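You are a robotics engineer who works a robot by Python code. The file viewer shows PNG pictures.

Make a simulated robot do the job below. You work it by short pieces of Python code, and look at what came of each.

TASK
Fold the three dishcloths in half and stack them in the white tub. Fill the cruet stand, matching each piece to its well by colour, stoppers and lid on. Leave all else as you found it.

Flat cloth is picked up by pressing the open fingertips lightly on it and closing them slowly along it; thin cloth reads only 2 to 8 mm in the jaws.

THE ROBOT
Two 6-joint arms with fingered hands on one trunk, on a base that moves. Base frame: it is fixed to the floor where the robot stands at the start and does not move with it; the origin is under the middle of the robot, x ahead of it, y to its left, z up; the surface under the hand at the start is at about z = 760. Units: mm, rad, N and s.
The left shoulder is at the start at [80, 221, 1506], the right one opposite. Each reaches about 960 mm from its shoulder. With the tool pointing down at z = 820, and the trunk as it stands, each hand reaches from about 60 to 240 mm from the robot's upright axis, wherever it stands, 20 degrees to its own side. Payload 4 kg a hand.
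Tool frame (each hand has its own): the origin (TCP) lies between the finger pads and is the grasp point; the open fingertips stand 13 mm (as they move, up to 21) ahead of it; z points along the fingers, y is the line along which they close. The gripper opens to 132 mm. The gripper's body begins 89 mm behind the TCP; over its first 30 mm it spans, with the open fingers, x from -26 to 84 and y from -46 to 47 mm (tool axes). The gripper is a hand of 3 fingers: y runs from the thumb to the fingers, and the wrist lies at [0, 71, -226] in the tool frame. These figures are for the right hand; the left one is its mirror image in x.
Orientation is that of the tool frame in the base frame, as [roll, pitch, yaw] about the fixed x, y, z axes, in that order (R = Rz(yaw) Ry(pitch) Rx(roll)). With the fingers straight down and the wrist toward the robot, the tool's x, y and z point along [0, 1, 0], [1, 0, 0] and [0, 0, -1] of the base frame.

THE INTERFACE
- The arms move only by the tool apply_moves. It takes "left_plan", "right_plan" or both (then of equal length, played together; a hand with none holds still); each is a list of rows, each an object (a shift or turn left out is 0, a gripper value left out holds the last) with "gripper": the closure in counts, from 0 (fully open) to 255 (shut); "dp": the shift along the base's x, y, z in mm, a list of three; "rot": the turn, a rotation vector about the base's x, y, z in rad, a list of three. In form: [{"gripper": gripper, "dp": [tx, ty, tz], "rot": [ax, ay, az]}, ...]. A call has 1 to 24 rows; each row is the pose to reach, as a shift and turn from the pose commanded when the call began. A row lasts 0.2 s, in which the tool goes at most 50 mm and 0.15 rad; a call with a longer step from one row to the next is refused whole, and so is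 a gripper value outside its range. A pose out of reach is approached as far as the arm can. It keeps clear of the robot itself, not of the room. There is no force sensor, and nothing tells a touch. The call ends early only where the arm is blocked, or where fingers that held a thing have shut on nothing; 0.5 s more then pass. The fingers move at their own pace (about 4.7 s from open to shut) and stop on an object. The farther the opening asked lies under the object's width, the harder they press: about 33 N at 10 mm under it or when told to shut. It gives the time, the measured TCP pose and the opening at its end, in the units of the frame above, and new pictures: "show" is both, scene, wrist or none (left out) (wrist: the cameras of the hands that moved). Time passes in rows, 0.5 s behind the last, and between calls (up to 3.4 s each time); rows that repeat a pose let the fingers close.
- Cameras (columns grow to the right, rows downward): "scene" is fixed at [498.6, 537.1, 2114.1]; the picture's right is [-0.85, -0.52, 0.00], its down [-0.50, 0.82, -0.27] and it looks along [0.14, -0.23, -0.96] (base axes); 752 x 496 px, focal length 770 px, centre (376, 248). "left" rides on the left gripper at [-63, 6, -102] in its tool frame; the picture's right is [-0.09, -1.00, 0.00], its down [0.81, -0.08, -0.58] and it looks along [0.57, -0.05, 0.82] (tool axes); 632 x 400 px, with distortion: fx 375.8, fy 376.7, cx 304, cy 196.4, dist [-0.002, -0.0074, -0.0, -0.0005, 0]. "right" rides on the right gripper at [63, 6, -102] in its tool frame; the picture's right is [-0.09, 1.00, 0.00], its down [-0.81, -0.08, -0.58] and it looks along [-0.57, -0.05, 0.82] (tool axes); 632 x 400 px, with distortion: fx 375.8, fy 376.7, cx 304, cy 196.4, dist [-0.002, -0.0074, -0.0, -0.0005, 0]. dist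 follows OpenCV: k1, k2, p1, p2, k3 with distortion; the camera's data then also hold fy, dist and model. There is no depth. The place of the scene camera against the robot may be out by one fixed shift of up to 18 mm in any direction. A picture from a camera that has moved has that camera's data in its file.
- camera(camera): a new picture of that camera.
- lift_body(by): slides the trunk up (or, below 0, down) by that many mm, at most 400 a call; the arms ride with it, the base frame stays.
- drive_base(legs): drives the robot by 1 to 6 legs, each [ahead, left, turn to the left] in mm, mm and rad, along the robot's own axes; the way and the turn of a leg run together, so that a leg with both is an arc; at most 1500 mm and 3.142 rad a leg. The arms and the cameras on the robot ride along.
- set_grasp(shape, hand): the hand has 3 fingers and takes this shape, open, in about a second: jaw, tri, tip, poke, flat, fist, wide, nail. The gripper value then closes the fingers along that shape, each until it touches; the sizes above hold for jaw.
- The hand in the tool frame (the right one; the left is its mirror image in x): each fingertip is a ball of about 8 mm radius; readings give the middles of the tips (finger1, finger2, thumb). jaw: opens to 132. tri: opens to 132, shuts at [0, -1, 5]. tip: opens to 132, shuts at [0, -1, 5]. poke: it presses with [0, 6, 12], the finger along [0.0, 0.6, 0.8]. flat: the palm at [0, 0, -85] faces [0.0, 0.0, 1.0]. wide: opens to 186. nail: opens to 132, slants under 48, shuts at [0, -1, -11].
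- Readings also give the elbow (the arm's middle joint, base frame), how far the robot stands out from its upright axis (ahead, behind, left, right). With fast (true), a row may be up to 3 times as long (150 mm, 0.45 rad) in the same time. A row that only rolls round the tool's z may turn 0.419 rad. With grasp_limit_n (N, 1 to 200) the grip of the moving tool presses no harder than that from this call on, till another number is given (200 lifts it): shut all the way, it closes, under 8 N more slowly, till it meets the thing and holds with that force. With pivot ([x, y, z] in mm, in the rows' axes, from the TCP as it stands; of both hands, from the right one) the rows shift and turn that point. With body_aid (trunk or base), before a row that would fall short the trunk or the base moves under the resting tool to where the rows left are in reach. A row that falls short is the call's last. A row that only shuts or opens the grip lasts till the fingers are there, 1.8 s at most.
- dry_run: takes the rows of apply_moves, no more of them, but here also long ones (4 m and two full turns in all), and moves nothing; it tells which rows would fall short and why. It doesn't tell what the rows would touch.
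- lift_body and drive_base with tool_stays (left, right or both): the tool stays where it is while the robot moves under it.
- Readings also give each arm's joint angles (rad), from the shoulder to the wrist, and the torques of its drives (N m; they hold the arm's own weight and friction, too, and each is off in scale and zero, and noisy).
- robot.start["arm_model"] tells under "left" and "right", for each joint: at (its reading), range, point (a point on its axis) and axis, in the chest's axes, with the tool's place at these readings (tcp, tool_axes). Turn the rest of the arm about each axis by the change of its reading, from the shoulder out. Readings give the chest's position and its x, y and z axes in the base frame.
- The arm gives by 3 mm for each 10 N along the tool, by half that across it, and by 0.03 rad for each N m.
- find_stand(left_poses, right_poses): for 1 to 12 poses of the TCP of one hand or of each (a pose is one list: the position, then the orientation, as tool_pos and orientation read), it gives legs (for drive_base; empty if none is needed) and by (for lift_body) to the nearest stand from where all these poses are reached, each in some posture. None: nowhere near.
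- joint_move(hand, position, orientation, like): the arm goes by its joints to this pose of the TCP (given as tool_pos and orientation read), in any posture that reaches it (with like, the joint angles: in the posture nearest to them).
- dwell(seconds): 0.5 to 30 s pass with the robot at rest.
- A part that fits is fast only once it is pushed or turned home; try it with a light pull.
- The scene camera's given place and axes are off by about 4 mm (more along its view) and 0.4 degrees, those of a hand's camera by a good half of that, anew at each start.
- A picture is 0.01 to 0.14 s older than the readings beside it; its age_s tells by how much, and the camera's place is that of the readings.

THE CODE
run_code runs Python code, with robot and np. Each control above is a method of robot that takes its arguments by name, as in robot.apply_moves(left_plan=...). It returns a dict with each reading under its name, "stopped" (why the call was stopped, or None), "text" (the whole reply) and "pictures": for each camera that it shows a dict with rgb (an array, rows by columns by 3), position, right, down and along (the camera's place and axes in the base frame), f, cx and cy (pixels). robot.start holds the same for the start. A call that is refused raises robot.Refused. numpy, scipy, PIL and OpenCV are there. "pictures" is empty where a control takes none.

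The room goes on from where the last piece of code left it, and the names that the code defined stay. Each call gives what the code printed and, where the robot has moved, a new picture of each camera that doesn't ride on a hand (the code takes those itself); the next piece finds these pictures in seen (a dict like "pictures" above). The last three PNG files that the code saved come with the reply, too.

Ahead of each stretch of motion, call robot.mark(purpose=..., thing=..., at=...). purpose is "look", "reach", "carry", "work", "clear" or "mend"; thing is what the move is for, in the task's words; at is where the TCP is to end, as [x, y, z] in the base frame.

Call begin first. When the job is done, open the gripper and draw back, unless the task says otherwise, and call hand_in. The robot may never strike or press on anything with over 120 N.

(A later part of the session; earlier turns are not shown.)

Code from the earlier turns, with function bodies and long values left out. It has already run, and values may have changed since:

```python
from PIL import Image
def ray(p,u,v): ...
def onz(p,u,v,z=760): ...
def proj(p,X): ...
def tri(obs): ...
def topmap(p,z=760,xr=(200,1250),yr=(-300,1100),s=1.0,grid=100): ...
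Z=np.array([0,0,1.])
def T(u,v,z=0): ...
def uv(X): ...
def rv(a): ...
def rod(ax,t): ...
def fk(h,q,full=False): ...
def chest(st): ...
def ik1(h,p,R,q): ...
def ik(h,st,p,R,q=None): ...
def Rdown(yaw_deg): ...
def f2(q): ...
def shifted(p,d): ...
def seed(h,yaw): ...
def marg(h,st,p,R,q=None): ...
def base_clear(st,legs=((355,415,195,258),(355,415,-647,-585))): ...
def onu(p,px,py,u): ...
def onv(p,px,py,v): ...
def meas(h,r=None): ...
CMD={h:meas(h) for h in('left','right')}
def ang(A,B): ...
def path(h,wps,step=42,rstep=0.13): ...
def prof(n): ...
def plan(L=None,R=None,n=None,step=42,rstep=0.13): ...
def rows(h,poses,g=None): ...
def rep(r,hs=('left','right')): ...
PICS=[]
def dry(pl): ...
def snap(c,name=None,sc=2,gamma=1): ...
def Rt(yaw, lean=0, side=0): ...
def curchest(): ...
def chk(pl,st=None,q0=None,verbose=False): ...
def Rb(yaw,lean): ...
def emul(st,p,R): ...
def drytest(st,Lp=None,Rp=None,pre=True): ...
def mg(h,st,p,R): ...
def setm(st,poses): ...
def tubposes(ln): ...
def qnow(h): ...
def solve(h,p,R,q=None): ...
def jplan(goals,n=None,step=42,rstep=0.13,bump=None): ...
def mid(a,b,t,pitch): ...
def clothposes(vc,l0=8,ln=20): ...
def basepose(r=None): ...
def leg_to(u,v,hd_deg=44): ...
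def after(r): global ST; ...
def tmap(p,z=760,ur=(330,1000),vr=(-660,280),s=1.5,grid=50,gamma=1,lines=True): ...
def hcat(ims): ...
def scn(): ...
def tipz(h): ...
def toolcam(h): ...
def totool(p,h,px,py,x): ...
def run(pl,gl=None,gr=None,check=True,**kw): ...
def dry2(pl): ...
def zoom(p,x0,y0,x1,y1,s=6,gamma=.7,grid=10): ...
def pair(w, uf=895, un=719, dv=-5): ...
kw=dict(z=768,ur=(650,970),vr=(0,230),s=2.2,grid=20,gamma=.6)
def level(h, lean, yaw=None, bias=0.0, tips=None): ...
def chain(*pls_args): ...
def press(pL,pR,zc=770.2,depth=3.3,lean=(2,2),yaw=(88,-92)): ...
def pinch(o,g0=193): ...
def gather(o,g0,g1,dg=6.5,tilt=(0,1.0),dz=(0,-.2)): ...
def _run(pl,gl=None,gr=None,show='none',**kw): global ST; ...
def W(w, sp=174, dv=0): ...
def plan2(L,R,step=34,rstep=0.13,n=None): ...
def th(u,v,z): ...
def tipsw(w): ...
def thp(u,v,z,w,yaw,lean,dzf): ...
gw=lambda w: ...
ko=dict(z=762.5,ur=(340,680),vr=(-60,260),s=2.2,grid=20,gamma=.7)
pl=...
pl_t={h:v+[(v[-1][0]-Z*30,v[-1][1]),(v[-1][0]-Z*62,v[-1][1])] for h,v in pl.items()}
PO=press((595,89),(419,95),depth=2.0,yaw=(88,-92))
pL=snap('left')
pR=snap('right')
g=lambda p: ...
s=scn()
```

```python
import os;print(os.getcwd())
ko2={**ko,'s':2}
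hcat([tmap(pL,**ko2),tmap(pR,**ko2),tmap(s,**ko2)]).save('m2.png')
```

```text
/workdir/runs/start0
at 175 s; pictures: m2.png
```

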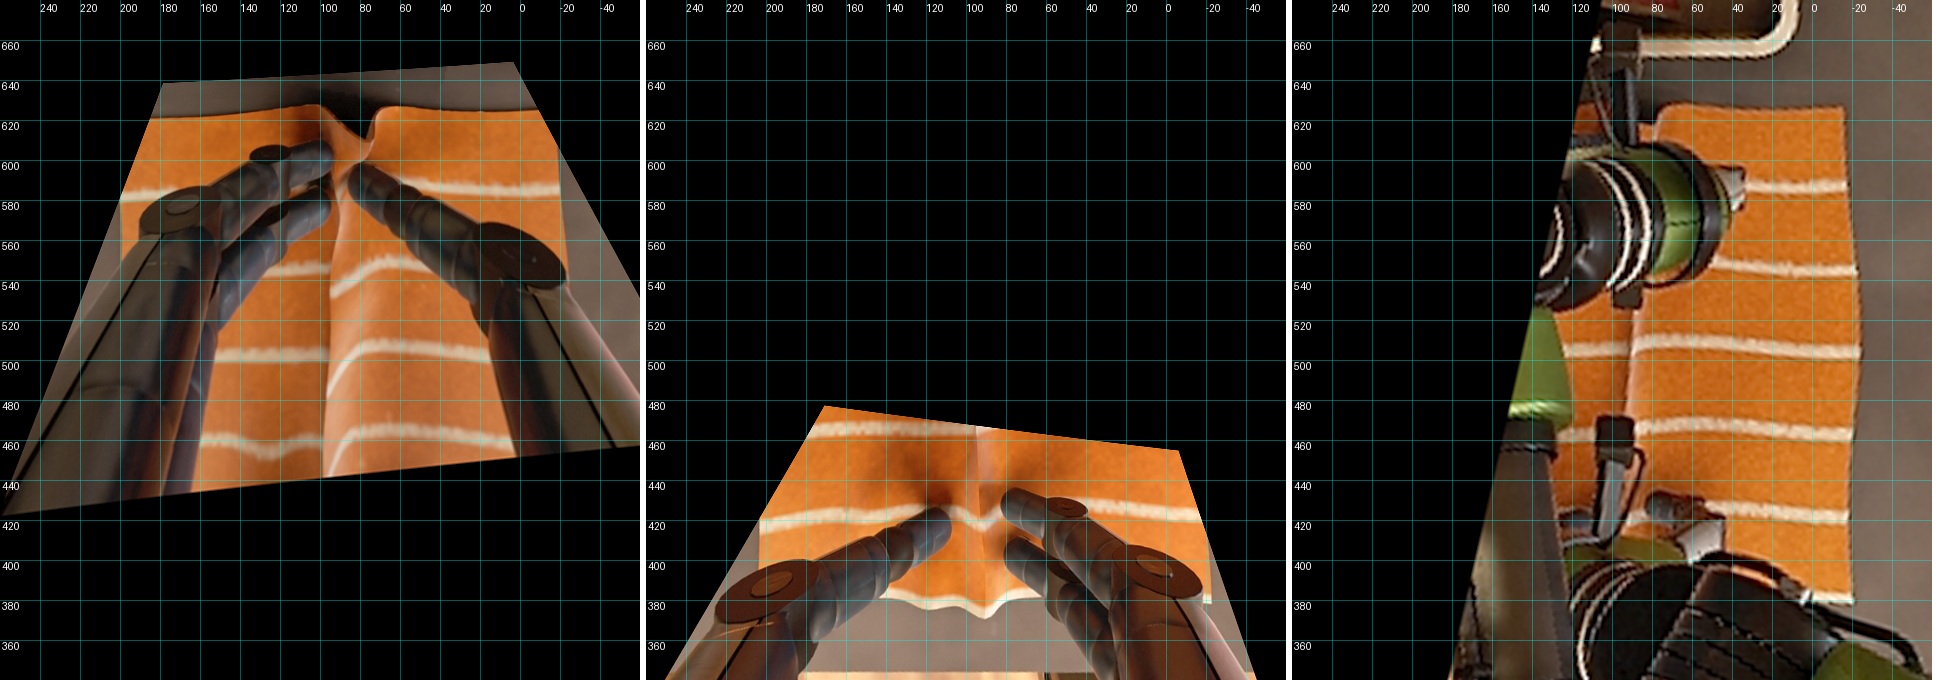

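```python
gather(PO,209,255,tilt=(.5,1.0),dz=(-.1,-.2))
pL=snap('left');pR=snap('right');hcat([g(pL),g(pR)]).save('m.png')
```

```text
t 176.9 stopped stopped in row 1 (right hand): the held thing left the tool; the commanded pose is now the measured one chest [ 170.7 -131.5 1545.5]
  left uvz [595.3  88.5 774.8] err [ 0.7 -0.5  2.5] 0.009 w 19.6 q [0.18 0.02 1.15 0.67 -1.36 1.13] tau [-1.37 10.57 5.08 0.19 -0.09 -0.04]
  right uvz [419.   95.4 775.8] err [0.6 0.4 3.6] 0.010 w 20.0 q [-1.18 0.26 0.85 0.39 -0.51 2.49] tau [1.41 13.31 3.86 -0.13 0.52 -0.14]
ERR stopped
[[607.4 102.4 771.6]
 [583.1 105.6 770.2]
 [594.2  75.2 773.2]] [[430.6  77.2 772.5]
 [407.2  75.7 770.3]
 [419.  112.4 770.5]]
at 177 s; pictures: scene, m.png
```

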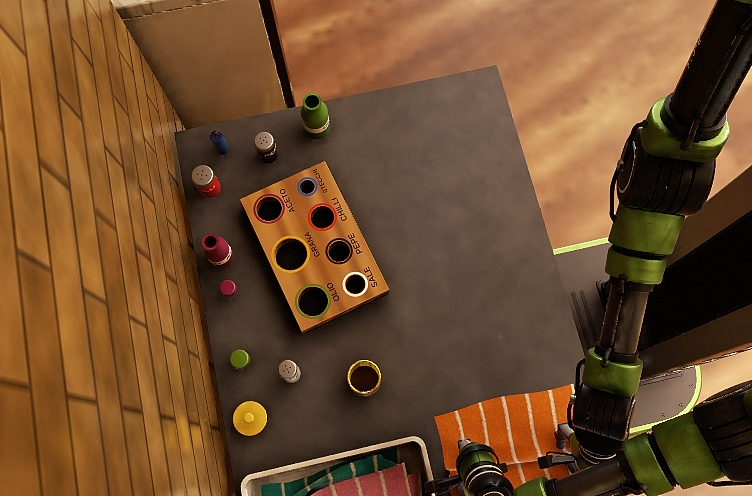

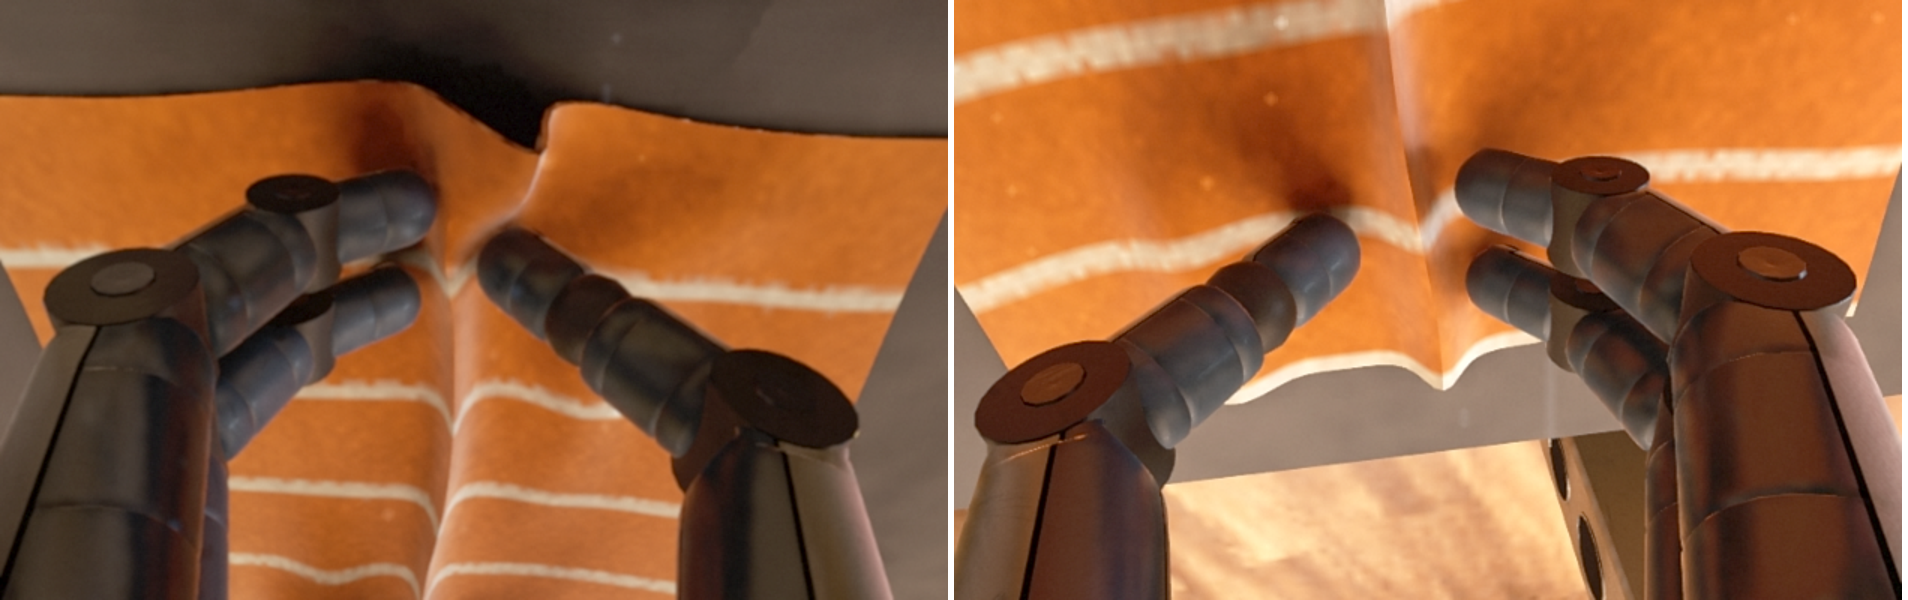

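```python
gather(PO,222,255,tilt=(.6,1.0),dz=(.3,.3))
pL=snap('left');pR=snap('right');hcat([g(pL),g(pR)]).save('m.png')
```

```text
t 178.7 stopped None chest [ 171.  -130.8 1545.5]
  left uvz [594.3  90.4 772.7] err [-0.3  1.3 -0.1] 0.007 w 5.9 q [0.18 0.02 1.15 0.67 -1.35 1.12] tau [-0.80 9.24 4.79 0.13 -0.06 -0.01]
  right uvz [418.5  94.8 772. ] err [ 0.1 -0.2 -0.7] 0.007 w 12.9 q [-1.19 0.27 0.82 0.38 -0.51 2.49] tau [0.46 14.54 4.27 0.02 0.43 0.05]
[[607.   98.1 769.3]
 [582.5  97.  769.6]
 [593.9  83.1 771.2]] [[430.6  87.9 771.2]
 [406.7  85.7 770.9]
 [419.  100.6 772.1]]
at 179 s; pictures: scene, m.png
```

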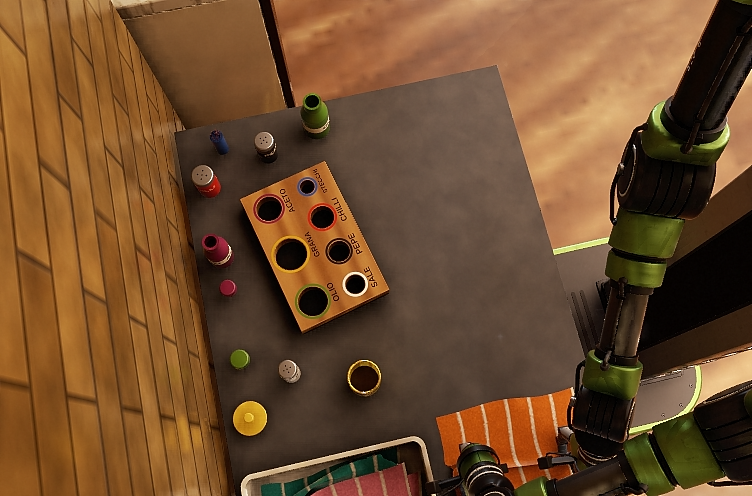

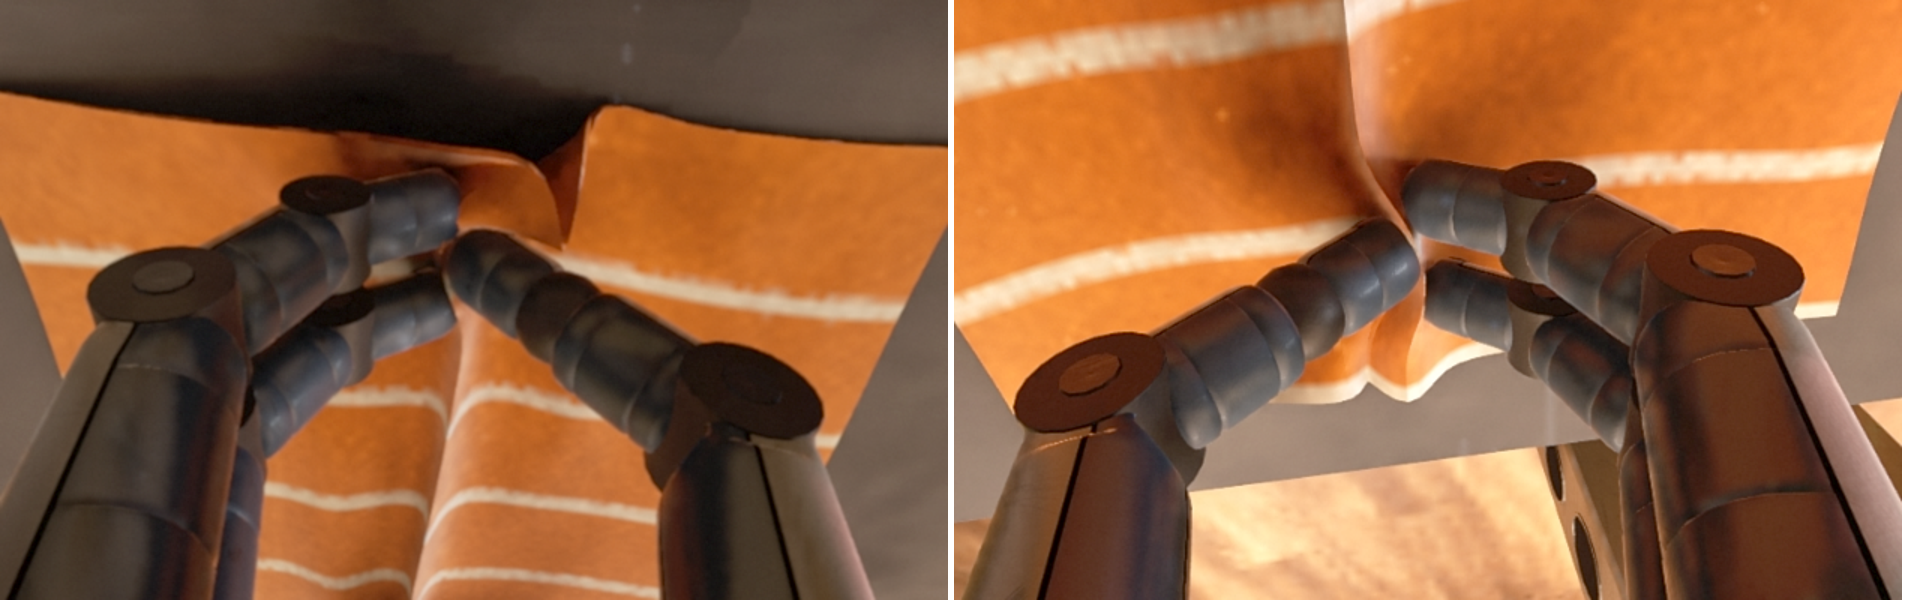

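```python
robot.mark(purpose='work',thing='orange dishcloth: lift by its centre line so that it folds',at=list(T(594,90,830)))
pl=plan2([(T(594,89.5,785),Rt(88,2,2)),(T(593,90,830),Rt(89,4,2))],[(T(419,95,785),Rt(-92,2,-2)),(T(419,94,830),Rt(-91,4,2))],step=14)
run(pl,gl=255,gr=255)
pL=snap('left');pR=snap('right');hcat([g(pL),g(pR)]).save('m.png')
```

```text
t 181.6 stopped None chest [ 170.8 -130.8 1545.5]
  left uvz [593.4  91.1 829.7] err [ 0.4  1.1 -0.3] 0.004 w 5.9 q [0.19 -0.08 1.43 0.66 -1.47 1.22] tau [-0.96 8.87 5.42 0.28 0.03 -0.11]
  right uvz [418.8  93.5 828.1] err [-0.2 -0.5 -1.9] 0.005 w 11.5 q [-1.18 0.10 1.20 0.34 -0.61 2.54] tau [0.75 11.63 5.79 -0.06 0.43 -0.03]
at 182 s; pictures: scene, m.png
```

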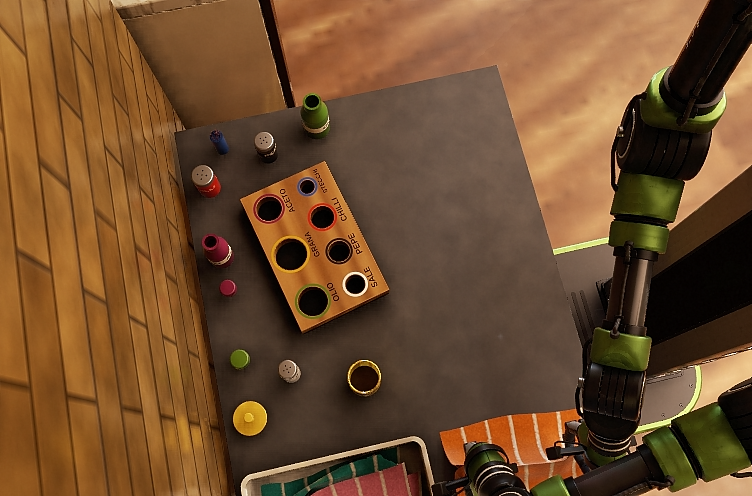

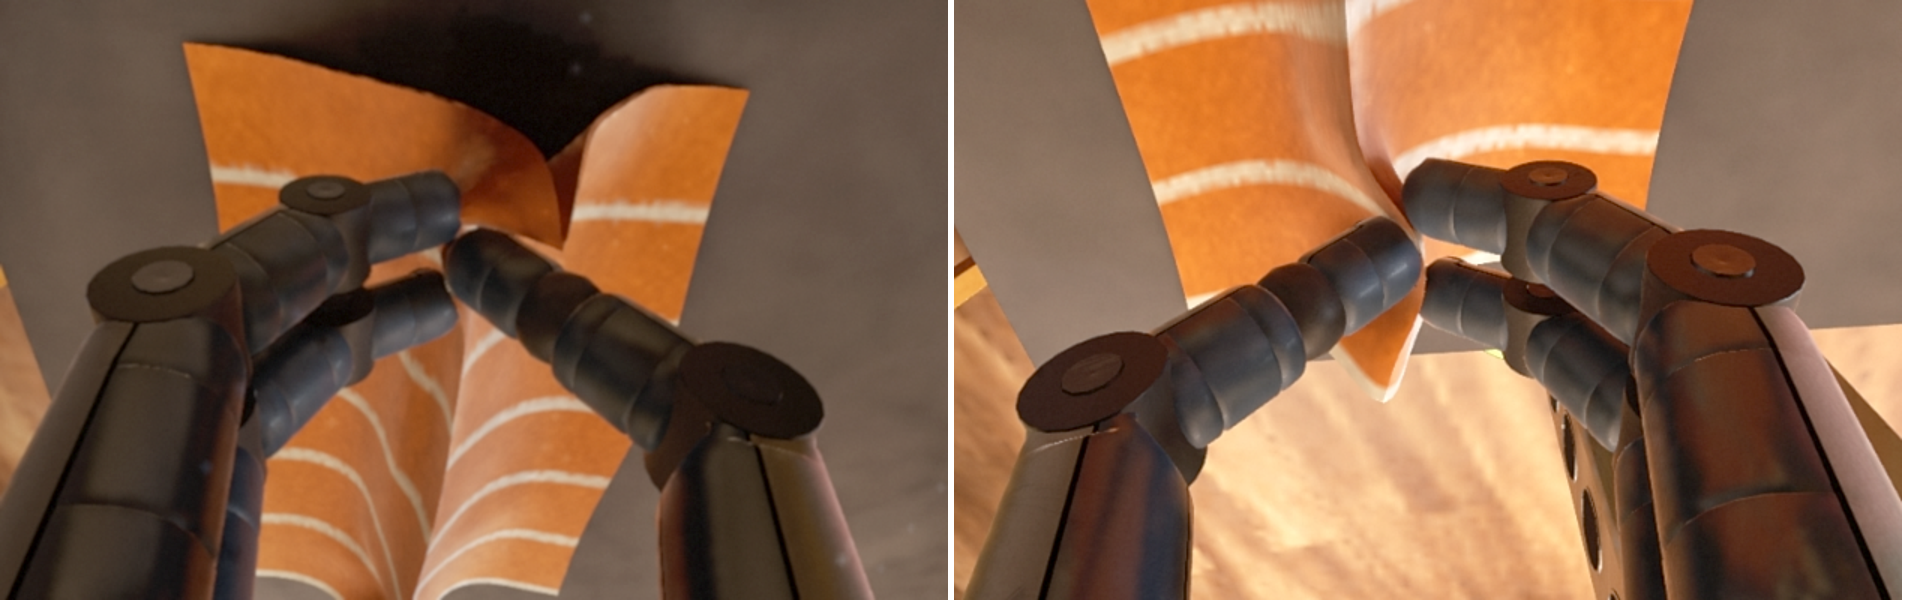

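```python
robot.mark(purpose='carry',thing='orange dishcloth',at=list(T(714,-22,945)))
w=W([(421,88,880,8,1,7,5),(432,62,922,12,0,11,10),(475,10,943,15,-3,14,14),(545,-22,945,16,-4,15,16)],dv=2)
pl=plan2(w['L'],w['R'],step=24)
run(pl,gl=255,gr=255)
pL=snap('left');pR=snap('right');hcat([g(pL),g(pR)]).save('m.png')
```

```text
t 185.3 stopped None chest [ 171.3 -131.7 1545.5]
  left uvz [719.1 -21.  943.9] err [ 0.1  1.  -1.1] 0.004 w 5.9 q [-0.06 0.07 1.56 0.77 -1.35 1.47] tau [-0.42 13.08 5.67 0.39 0.41 -0.17]
  right uvz [545.2 -20.3 943.7] err [ 0.2 -0.3 -1.3] 0.004 w 11.5 q [-0.72 -0.18 1.76 0.74 -0.81 1.92] tau [0.57 6.61 6.17 0.18 0.37 -0.07]
at 186 s; pictures: scene, m.png
```

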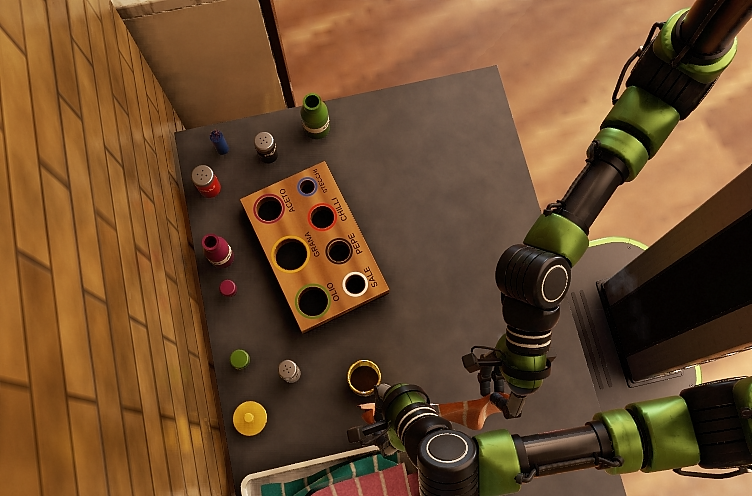

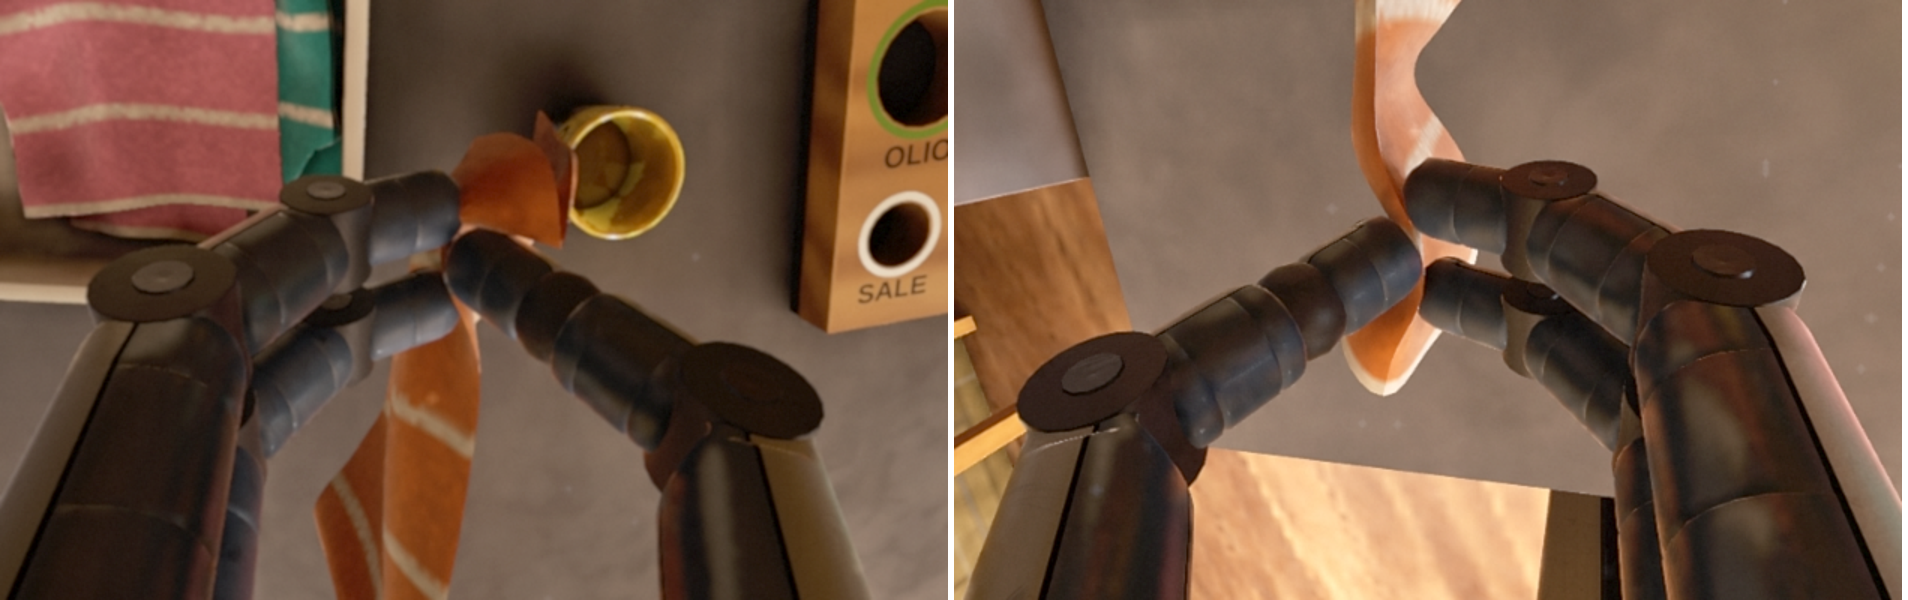

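```python
robot.mark(purpose='carry',thing='orange dishcloth',at=list(T(898,-14,915)))
r=robot.lift_body(by=-135,tool_stays='both');after(r)
w=W([(660,-16,945,18,-4,13,16),(722,-14,928,19,-2,13,16),(724,-10,912,19,0,13,16)],dv=2)
pl=plan2(w['L'],w['R'],step=26)
run(pl,gl=255,gr=255)
pL=snap('left');pR=snap('right');hcat([g(pL),g(pR)]).save('m.png')
```

```text
t 188.4 stopped None chest [ 171.3 -131.7 1412.8]
  left uvz [719.4 -21.  944.4] err [0. 0. 0.] 0.000 w 5.9 q [-0.06 0.12 1.90 0.75 -1.64 1.74] tau [-1.30 13.61 5.39 0.26 0.56 -0.19]
  right uvz [545.3 -20.4 944.1] err [0. 0. 0.] 0.000 w 11.5 q [-0.72 -0.15 2.12 0.57 -1.13 2.21] tau [0.45 7.36 5.83 0.14 0.65 -0.06]
  base [ 168.8 -131.7 1412.8] hd 43.99 [211.9, 24.6, 0.772]
t 191.7 stopped None chest [ 173.1 -131.4 1412.8]
  left uvz [897.6 -10.5 912.3] err [-0.4 -0.5  0.3] 0.003 w 5.9 q [-0.05 0.55 1.17 0.69 -1.40 1.49] tau [-1.16 22.65 6.09 0.20 0.42 -0.13]
  right uvz [723.7  -7.7 911.7] err [-0.3  0.3 -0.3] 0.005 w 11.5 q [-0.47 0.26 1.56 0.79 -1.17 1.92] tau [0.90 15.52 5.98 0.35 0.33 -0.07]
at 192 s; pictures: scene, m.png
```

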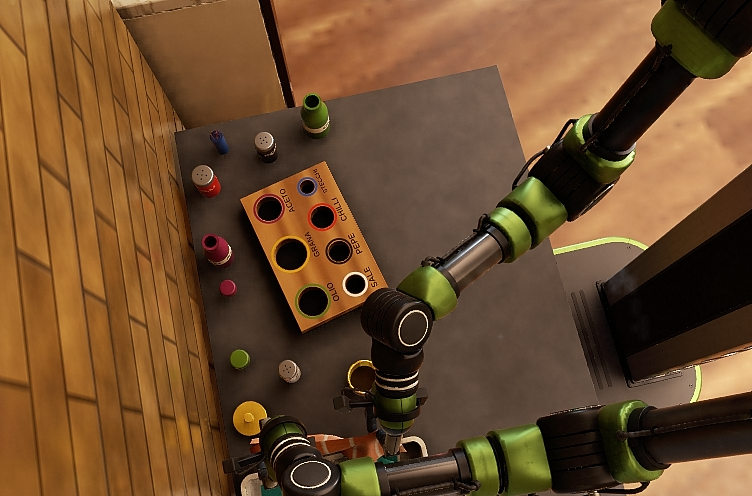

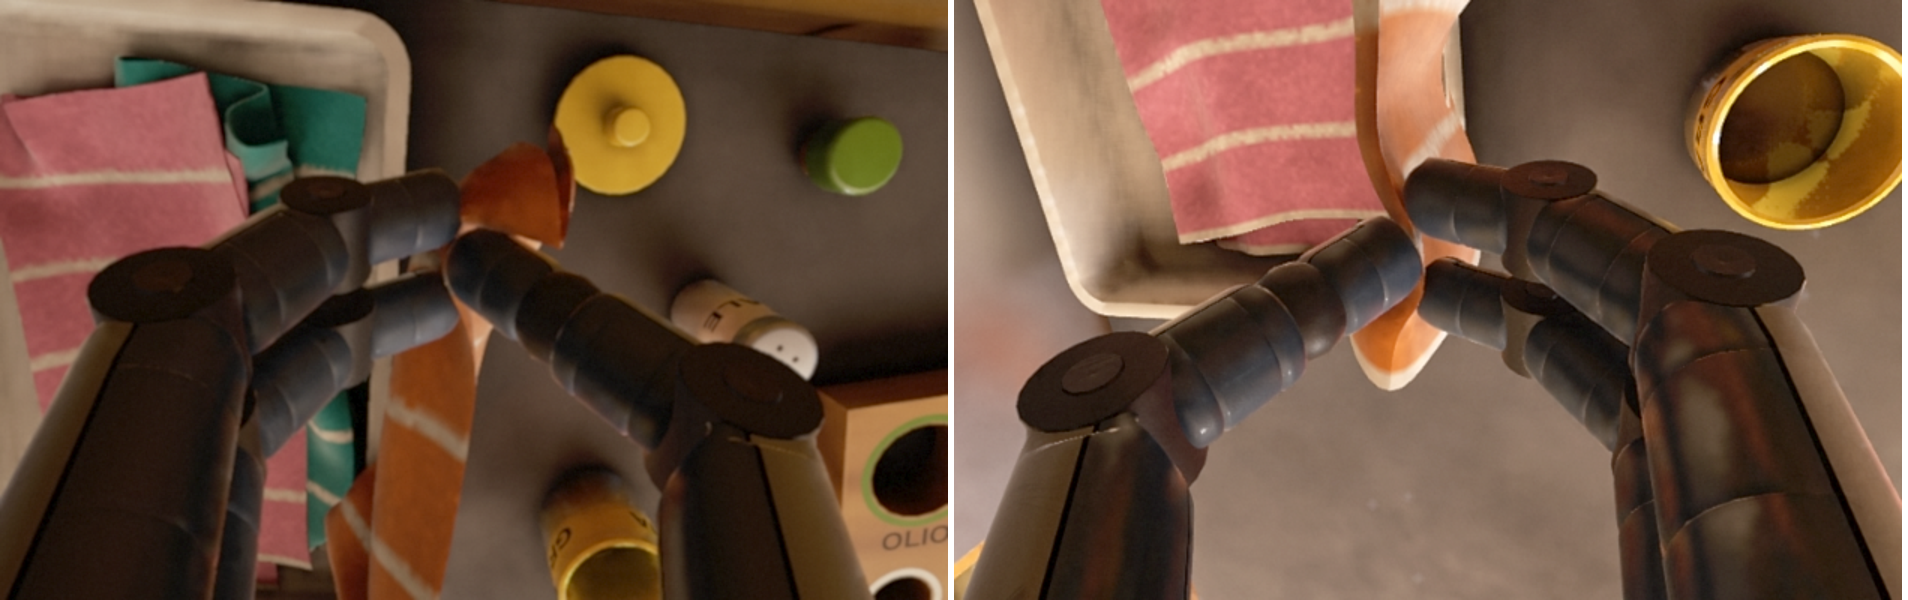

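```python
s=scn()
zoom(s,230,400,450,496,s=7).save('a.png')
tmap(pL,**{**kw,'z':778,'s':3,'ur':(780,980)}).save('b.png')
zoom(pL,120,200,400,400,s=4).save('c.png')
```

```text
at 193 s; pictures: a.png, b.png, c.png
```

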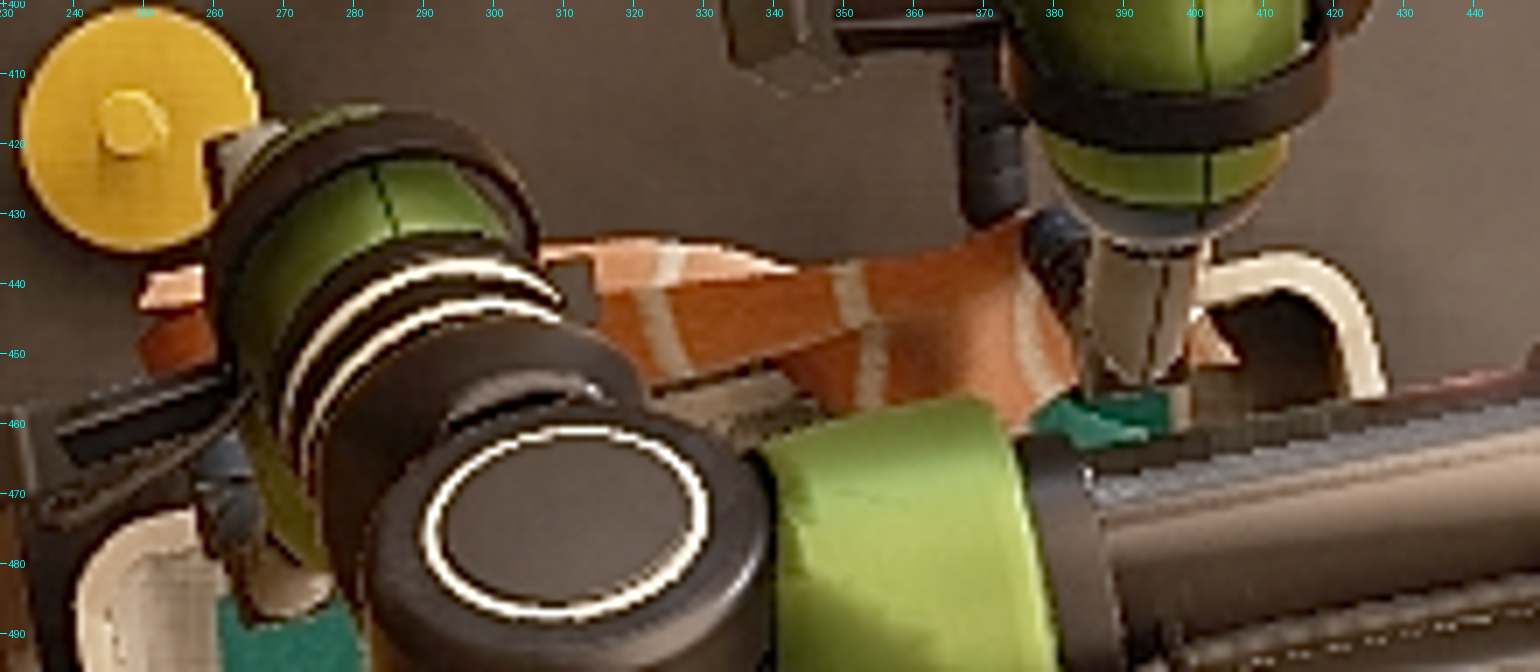

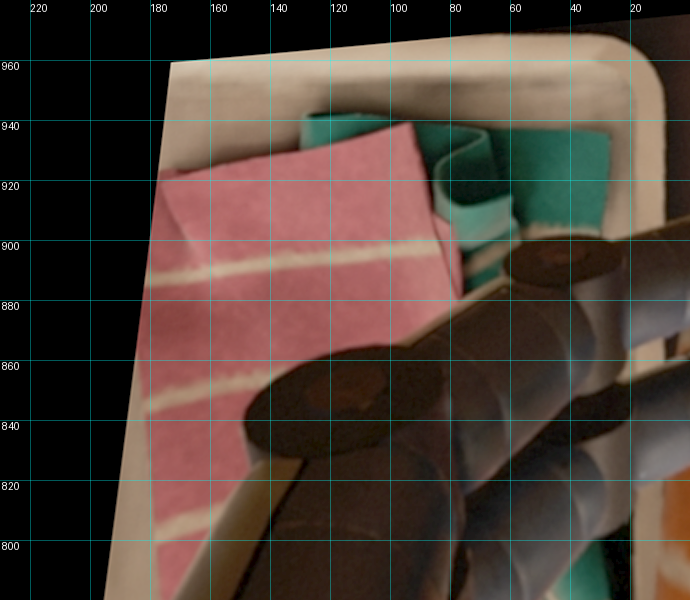

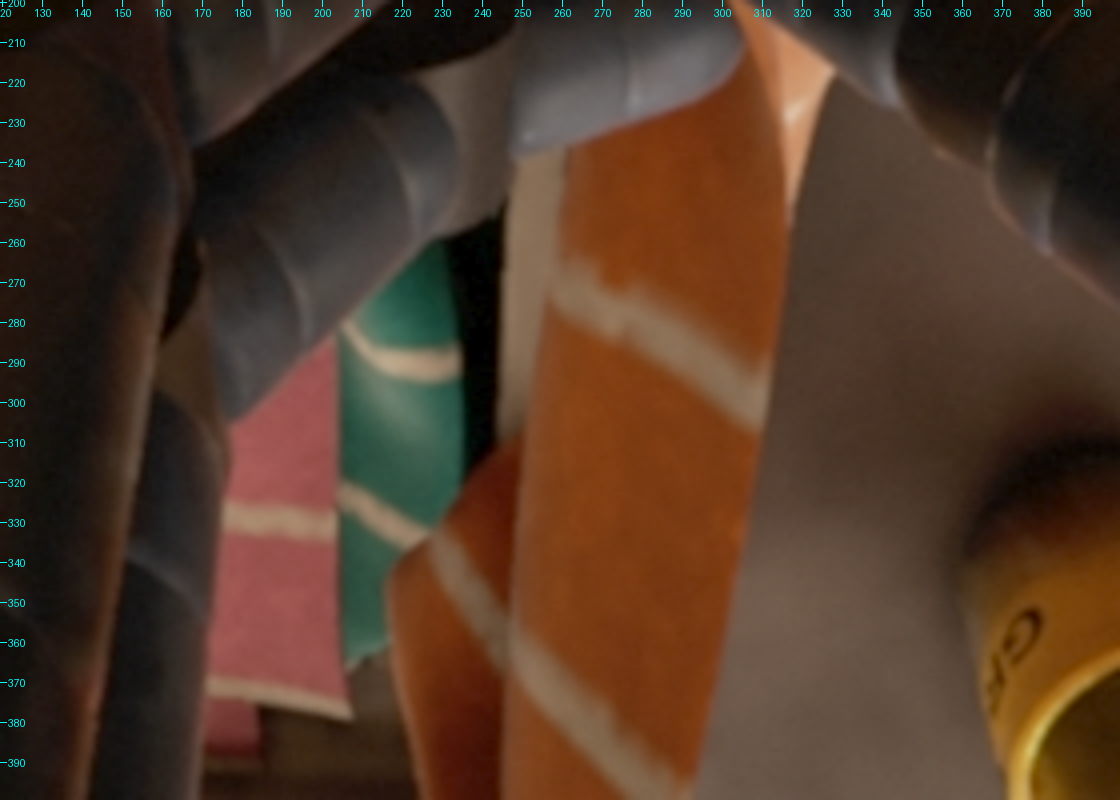

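```python
w=W([(724,8,944,20,4,13,18),(724,120,950,21,16,14,24),(724,218,940,22,27,15,30),(724,231,906,22,28,15,30)],dv=2)
pl=plan2(w['L'],w['R'],step=26)
w2=W([(724,195,888,22,25,15,28),(724,150,866,21,21,14,25),(724,108,836,21,17,14,22),(724,80,812,21,14,14,19),(724,72,802,21,13,14,18)],dv=-4)
c0=dict(CMD);CMD.update({h:v[-1] for h,v in pl.items()});plb=plan2(w2['L'],w2['R'],step=20);CMD.update(c0)
dry2({h:pl[h]+plb[h] for h in pl});chk({h:pl[h]+plb[h] for h in pl})
for h in pl:
    pts=np.array([[0,s*y,-z] for s in(1,-1) for y,z in((16,-5),(45,35),(58,50),(47,89),(47,120))])
    print(h,max(uv(p+pts@R.T)[:,1].max() for p,R in pl[h]))
    p,R=plb[h][-1];print(np.round(uv(p+pts@R.T)))
# pillar check
pp=[q for q in PICS if q.get('cam')=='left' and uv(np.array(q['position']))[1]>100 and uv(np.array(q['position']))[0]>800]
print(len(pp),[np.round(uv(np.array(q['position']))) for q in pp])
```

```text
25 left hand would fall short: row 12 (row 12: the arm would meet the other arm; short by 20.0 mm and 0.0 rad; another posture of the arm reaches the last pose; with body_aid the robot looks for a place from which the rows are in reach)
right hand would fall short: row 9, 10, 11, 12 (row 9: the arm would meet the other arm; short by 24.0 mm and 0.017 rad; another posture of the arm reaches the last pose; with body_aid the robot looks for a place from which the rows are in reach)
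left 25 bad [] qmin [-0.05 0.55 0.81 0.29 -1.58 1.17] qmax [0.19 0.59 1.29 0.67 -1.14 1.52] end [0.01 0.59 0.81 0.54 -1.14 1.22] maxstep 0.06
    elbow end [ 487.5   89.9 1121.5] zmin 1112 vmax 131 wrist end [ 817.2   93.5 1023.1] umax 823 vmax 195
right 25 bad [] qmin [-0.79 0.28 0.82 0.79 -1.19 1.62] qmax [-0.48 0.64 1.58 1.15 -0.60 2.00] end [-0.60 0.39 1.02 0.97 -0.79 1.62] maxstep 0.11
    elbow end [ 395.8 -253.9 1080.7] zmin 1062 vmax -175 wrist end [669.6 -66.9 988.3] umax 673 vmax 63
left 260.446637726152
[[900.  89. 801.]
 [885. 108. 844.]
 [880. 118. 861.]
 [866.  99. 894.]
 [855.  93. 922.]
 [900.  57. 794.]
 [885.  21. 824.]
 [880.   5. 834.]
 [866.   8. 872.]
 [855.   1. 901.]]
right 259.08132776227086
[[725.  54. 792.]
 [716.  15. 820.]
 [712.  -2. 830.]
 [702.  -3. 870.]
 [695. -13. 898.]
 [725.  85. 802.]
 [716. 100. 848.]
 [712. 108. 866.]
 [702.  86. 899.]
 [695.  77. 927.]]
9 [array([ 926.,  168., 1046.]), array([921., 135., 896.]), array([947., 109., 898.]), array([ 931.,  152., 1004.]), array([918., 107., 906.]), array([927., 103., 904.]), array([923., 124., 904.]), array([ 913.,  101., 1004.]), array([ 840.,  127., 1042.])]
at 193 s; pictures: scene
```

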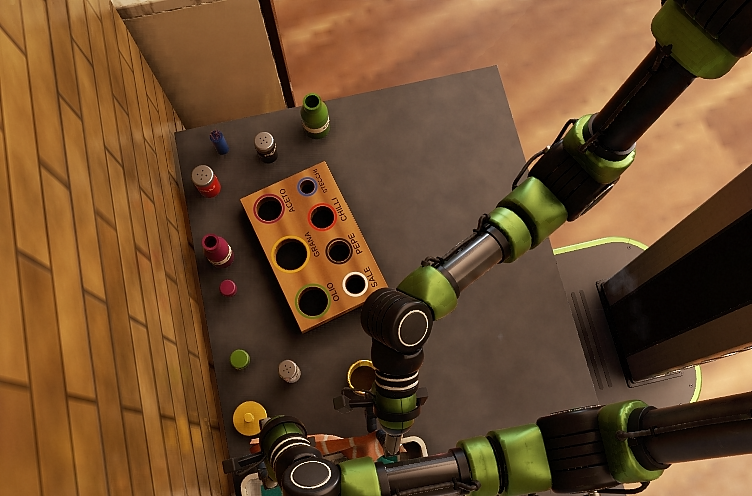

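```python
for sl,sr in((25,38),(24,42),(24,46)):
    w=W([(724,8,944,20,3,13,20),(724,120,950,21,13,14,(20+sr)/2),(724,218,940,22,sl-1,15,sr),(724,231,906,22,sl,15,sr)],dv=2)
    pl=plan2(w['L'],w['R'],step=26)
    w2=W([(724,195,888,22,sl-2,15,sr-4),(724,150,866,21,19,14,sr-10),(724,108,836,21,16,14,24),(724,80,812,21,14,14,19),(724,72,802,21,13,14,18)],dv=-4)
    c0=dict(CMD);CMD.update({h:v[-1] for h,v in pl.items()});plb=plan2(w2['L'],w2['R'],step=20);CMD.update(c0)
    if dry2({h:pl[h]+plb[h] for h in pl}): print(sl,sr);break
chk({h:pl[h]+plb[h] for h in pl})
tmap(pp[-1],z=760,ur=(500,1000),vr=(150,450),s=2,grid=20).save('a.png')
```

```text
25 every row is in reach
25 38
left 25 bad [] qmin [-0.04 0.55 0.81 0.35 -1.59 1.16] qmax [0.21 0.59 1.28 0.67 -1.14 1.52] end [0.01 0.59 0.81 0.54 -1.14 1.22] maxstep 0.06
    elbow end [ 487.5   89.9 1121.5] zmin 1113 vmax 136 wrist end [ 817.2   93.5 1023.1] umax 823 vmax 207
right 25 bad [] qmin [-0.76 0.27 0.80 0.80 -1.18 1.35] qmax [-0.48 0.61 1.58 1.47 -0.60 1.96] end [-0.60 0.39 1.02 0.97 -0.79 1.62] maxstep 0.13
    elbow end [ 395.8 -253.9 1080.7] zmin 1062 vmax -186 wrist end [669.6 -66.9 988.3] umax 673 vmax 43
at 193 s; pictures: scene, a.png
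```

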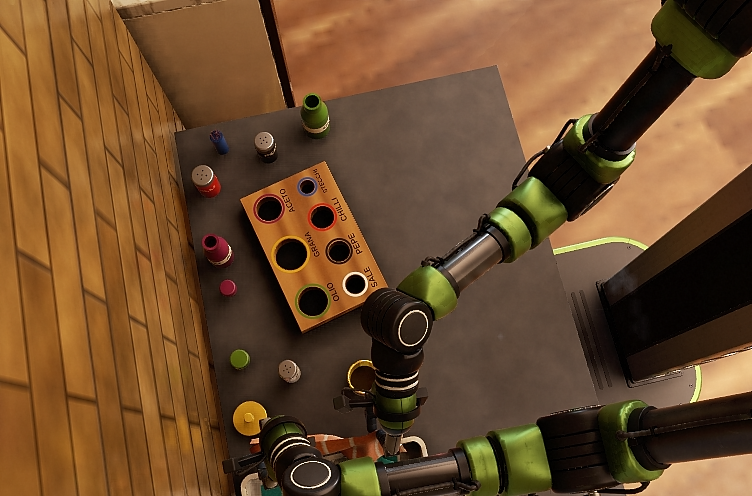

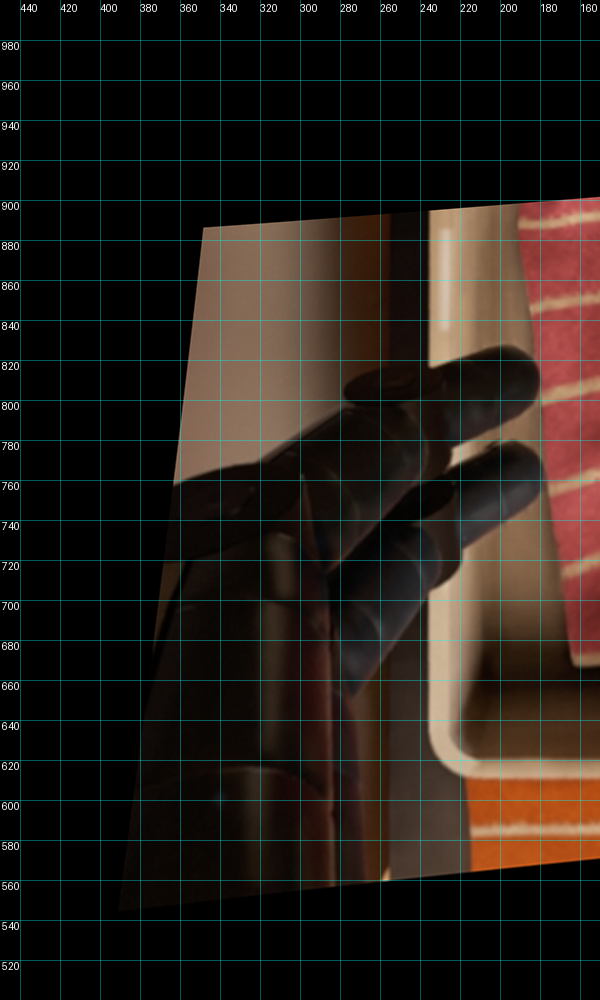

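```python
robot.mark(purpose='carry',thing='orange dishcloth',at=list(T(898,231,906)))
run(pl,gl=255,gr=255)
pL=snap('left');pR=snap('right');hcat([g(pL),g(pR)]).save('m.png')
```

```text
t 196.4 stopped None chest [ 173.2 -130.  1412.8]
  left uvz [897.6 231.3 905.1] err [-0.4  0.3 -0.9] 0.004 w 5.9 q [0.21 0.55 1.17 0.34 -1.48 1.17] tau [-1.15 23.78 6.07 0.09 0.49 -0.17]
  right uvz [724.1 233.3 905.1] err [ 0.1  0.3 -0.9] 0.003 w 11.1 q [-0.76 0.58 0.84 1.45 -0.60 1.38] tau [0.63 22.00 6.04 0.24 -0.23 0.00]
at 197 s; pictures: scene, m.png
```

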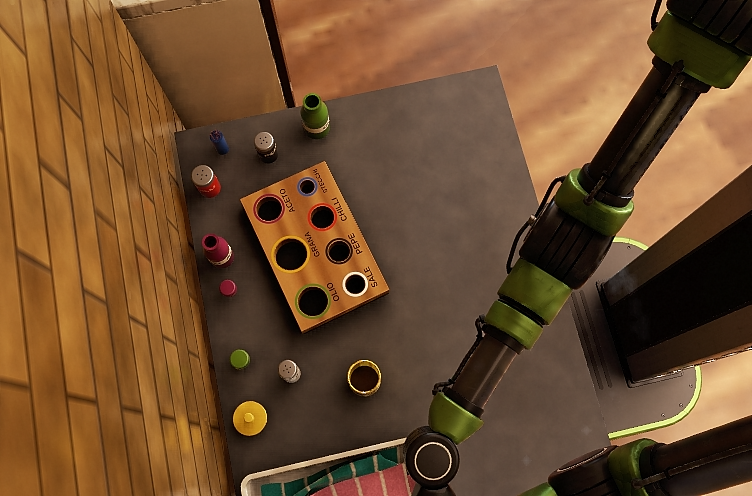

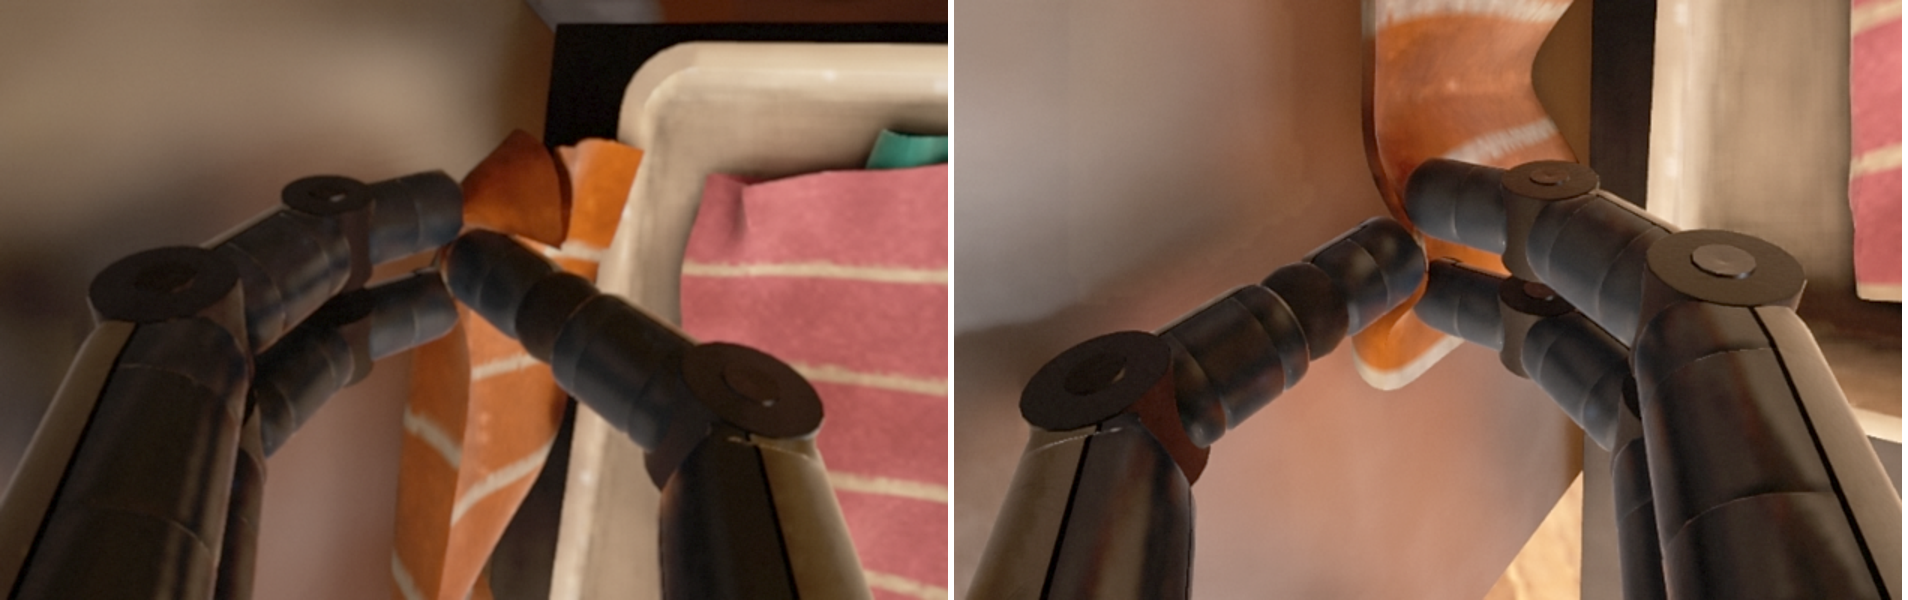

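```python
w2=W([(724,212,889,22,24,15,36),(724,182,874,22,22,15,32),(724,146,858,21,19,14,28),(724,108,836,21,16,14,24),(724,86,816,21,14,14,20)],dv=-4)
plb=plan2(w2['L'],w2['R'],step=18)
robot.mark(purpose='carry',thing='orange dishcloth',at=list(T(898,74,803)))
run(plb,gl=255,gr=255)
pL=snap('left');pR=snap('right');hcat([g(pL),g(pR)]).save('m.png')
k2={**kw,'z':785,'s':2.5}
hcat([tmap(pL,**k2),tmap(pR,**k2)]).save('m2.png')
```

```text
t 200.1 stopped None chest [ 173.1 -131.  1412.8]
  left uvz [897.6  86.1 815.5] err [-0.4  0.1 -0.5] 0.005 w 5.9 q [0.02 0.55 0.91 0.50 -1.21 1.25] tau [-0.62 22.90 5.93 0.20 0.61 -0.24]
  right uvz [723.7  82.2 816.4] err [-0.3  0.2  0.4] 0.007 w 10.7 q [-0.61 0.38 1.06 0.99 -0.80 1.64] tau [0.95 17.43 5.38 0.29 0.10 0.00]
at 200 s; pictures: scene, m.png, m2.png
```

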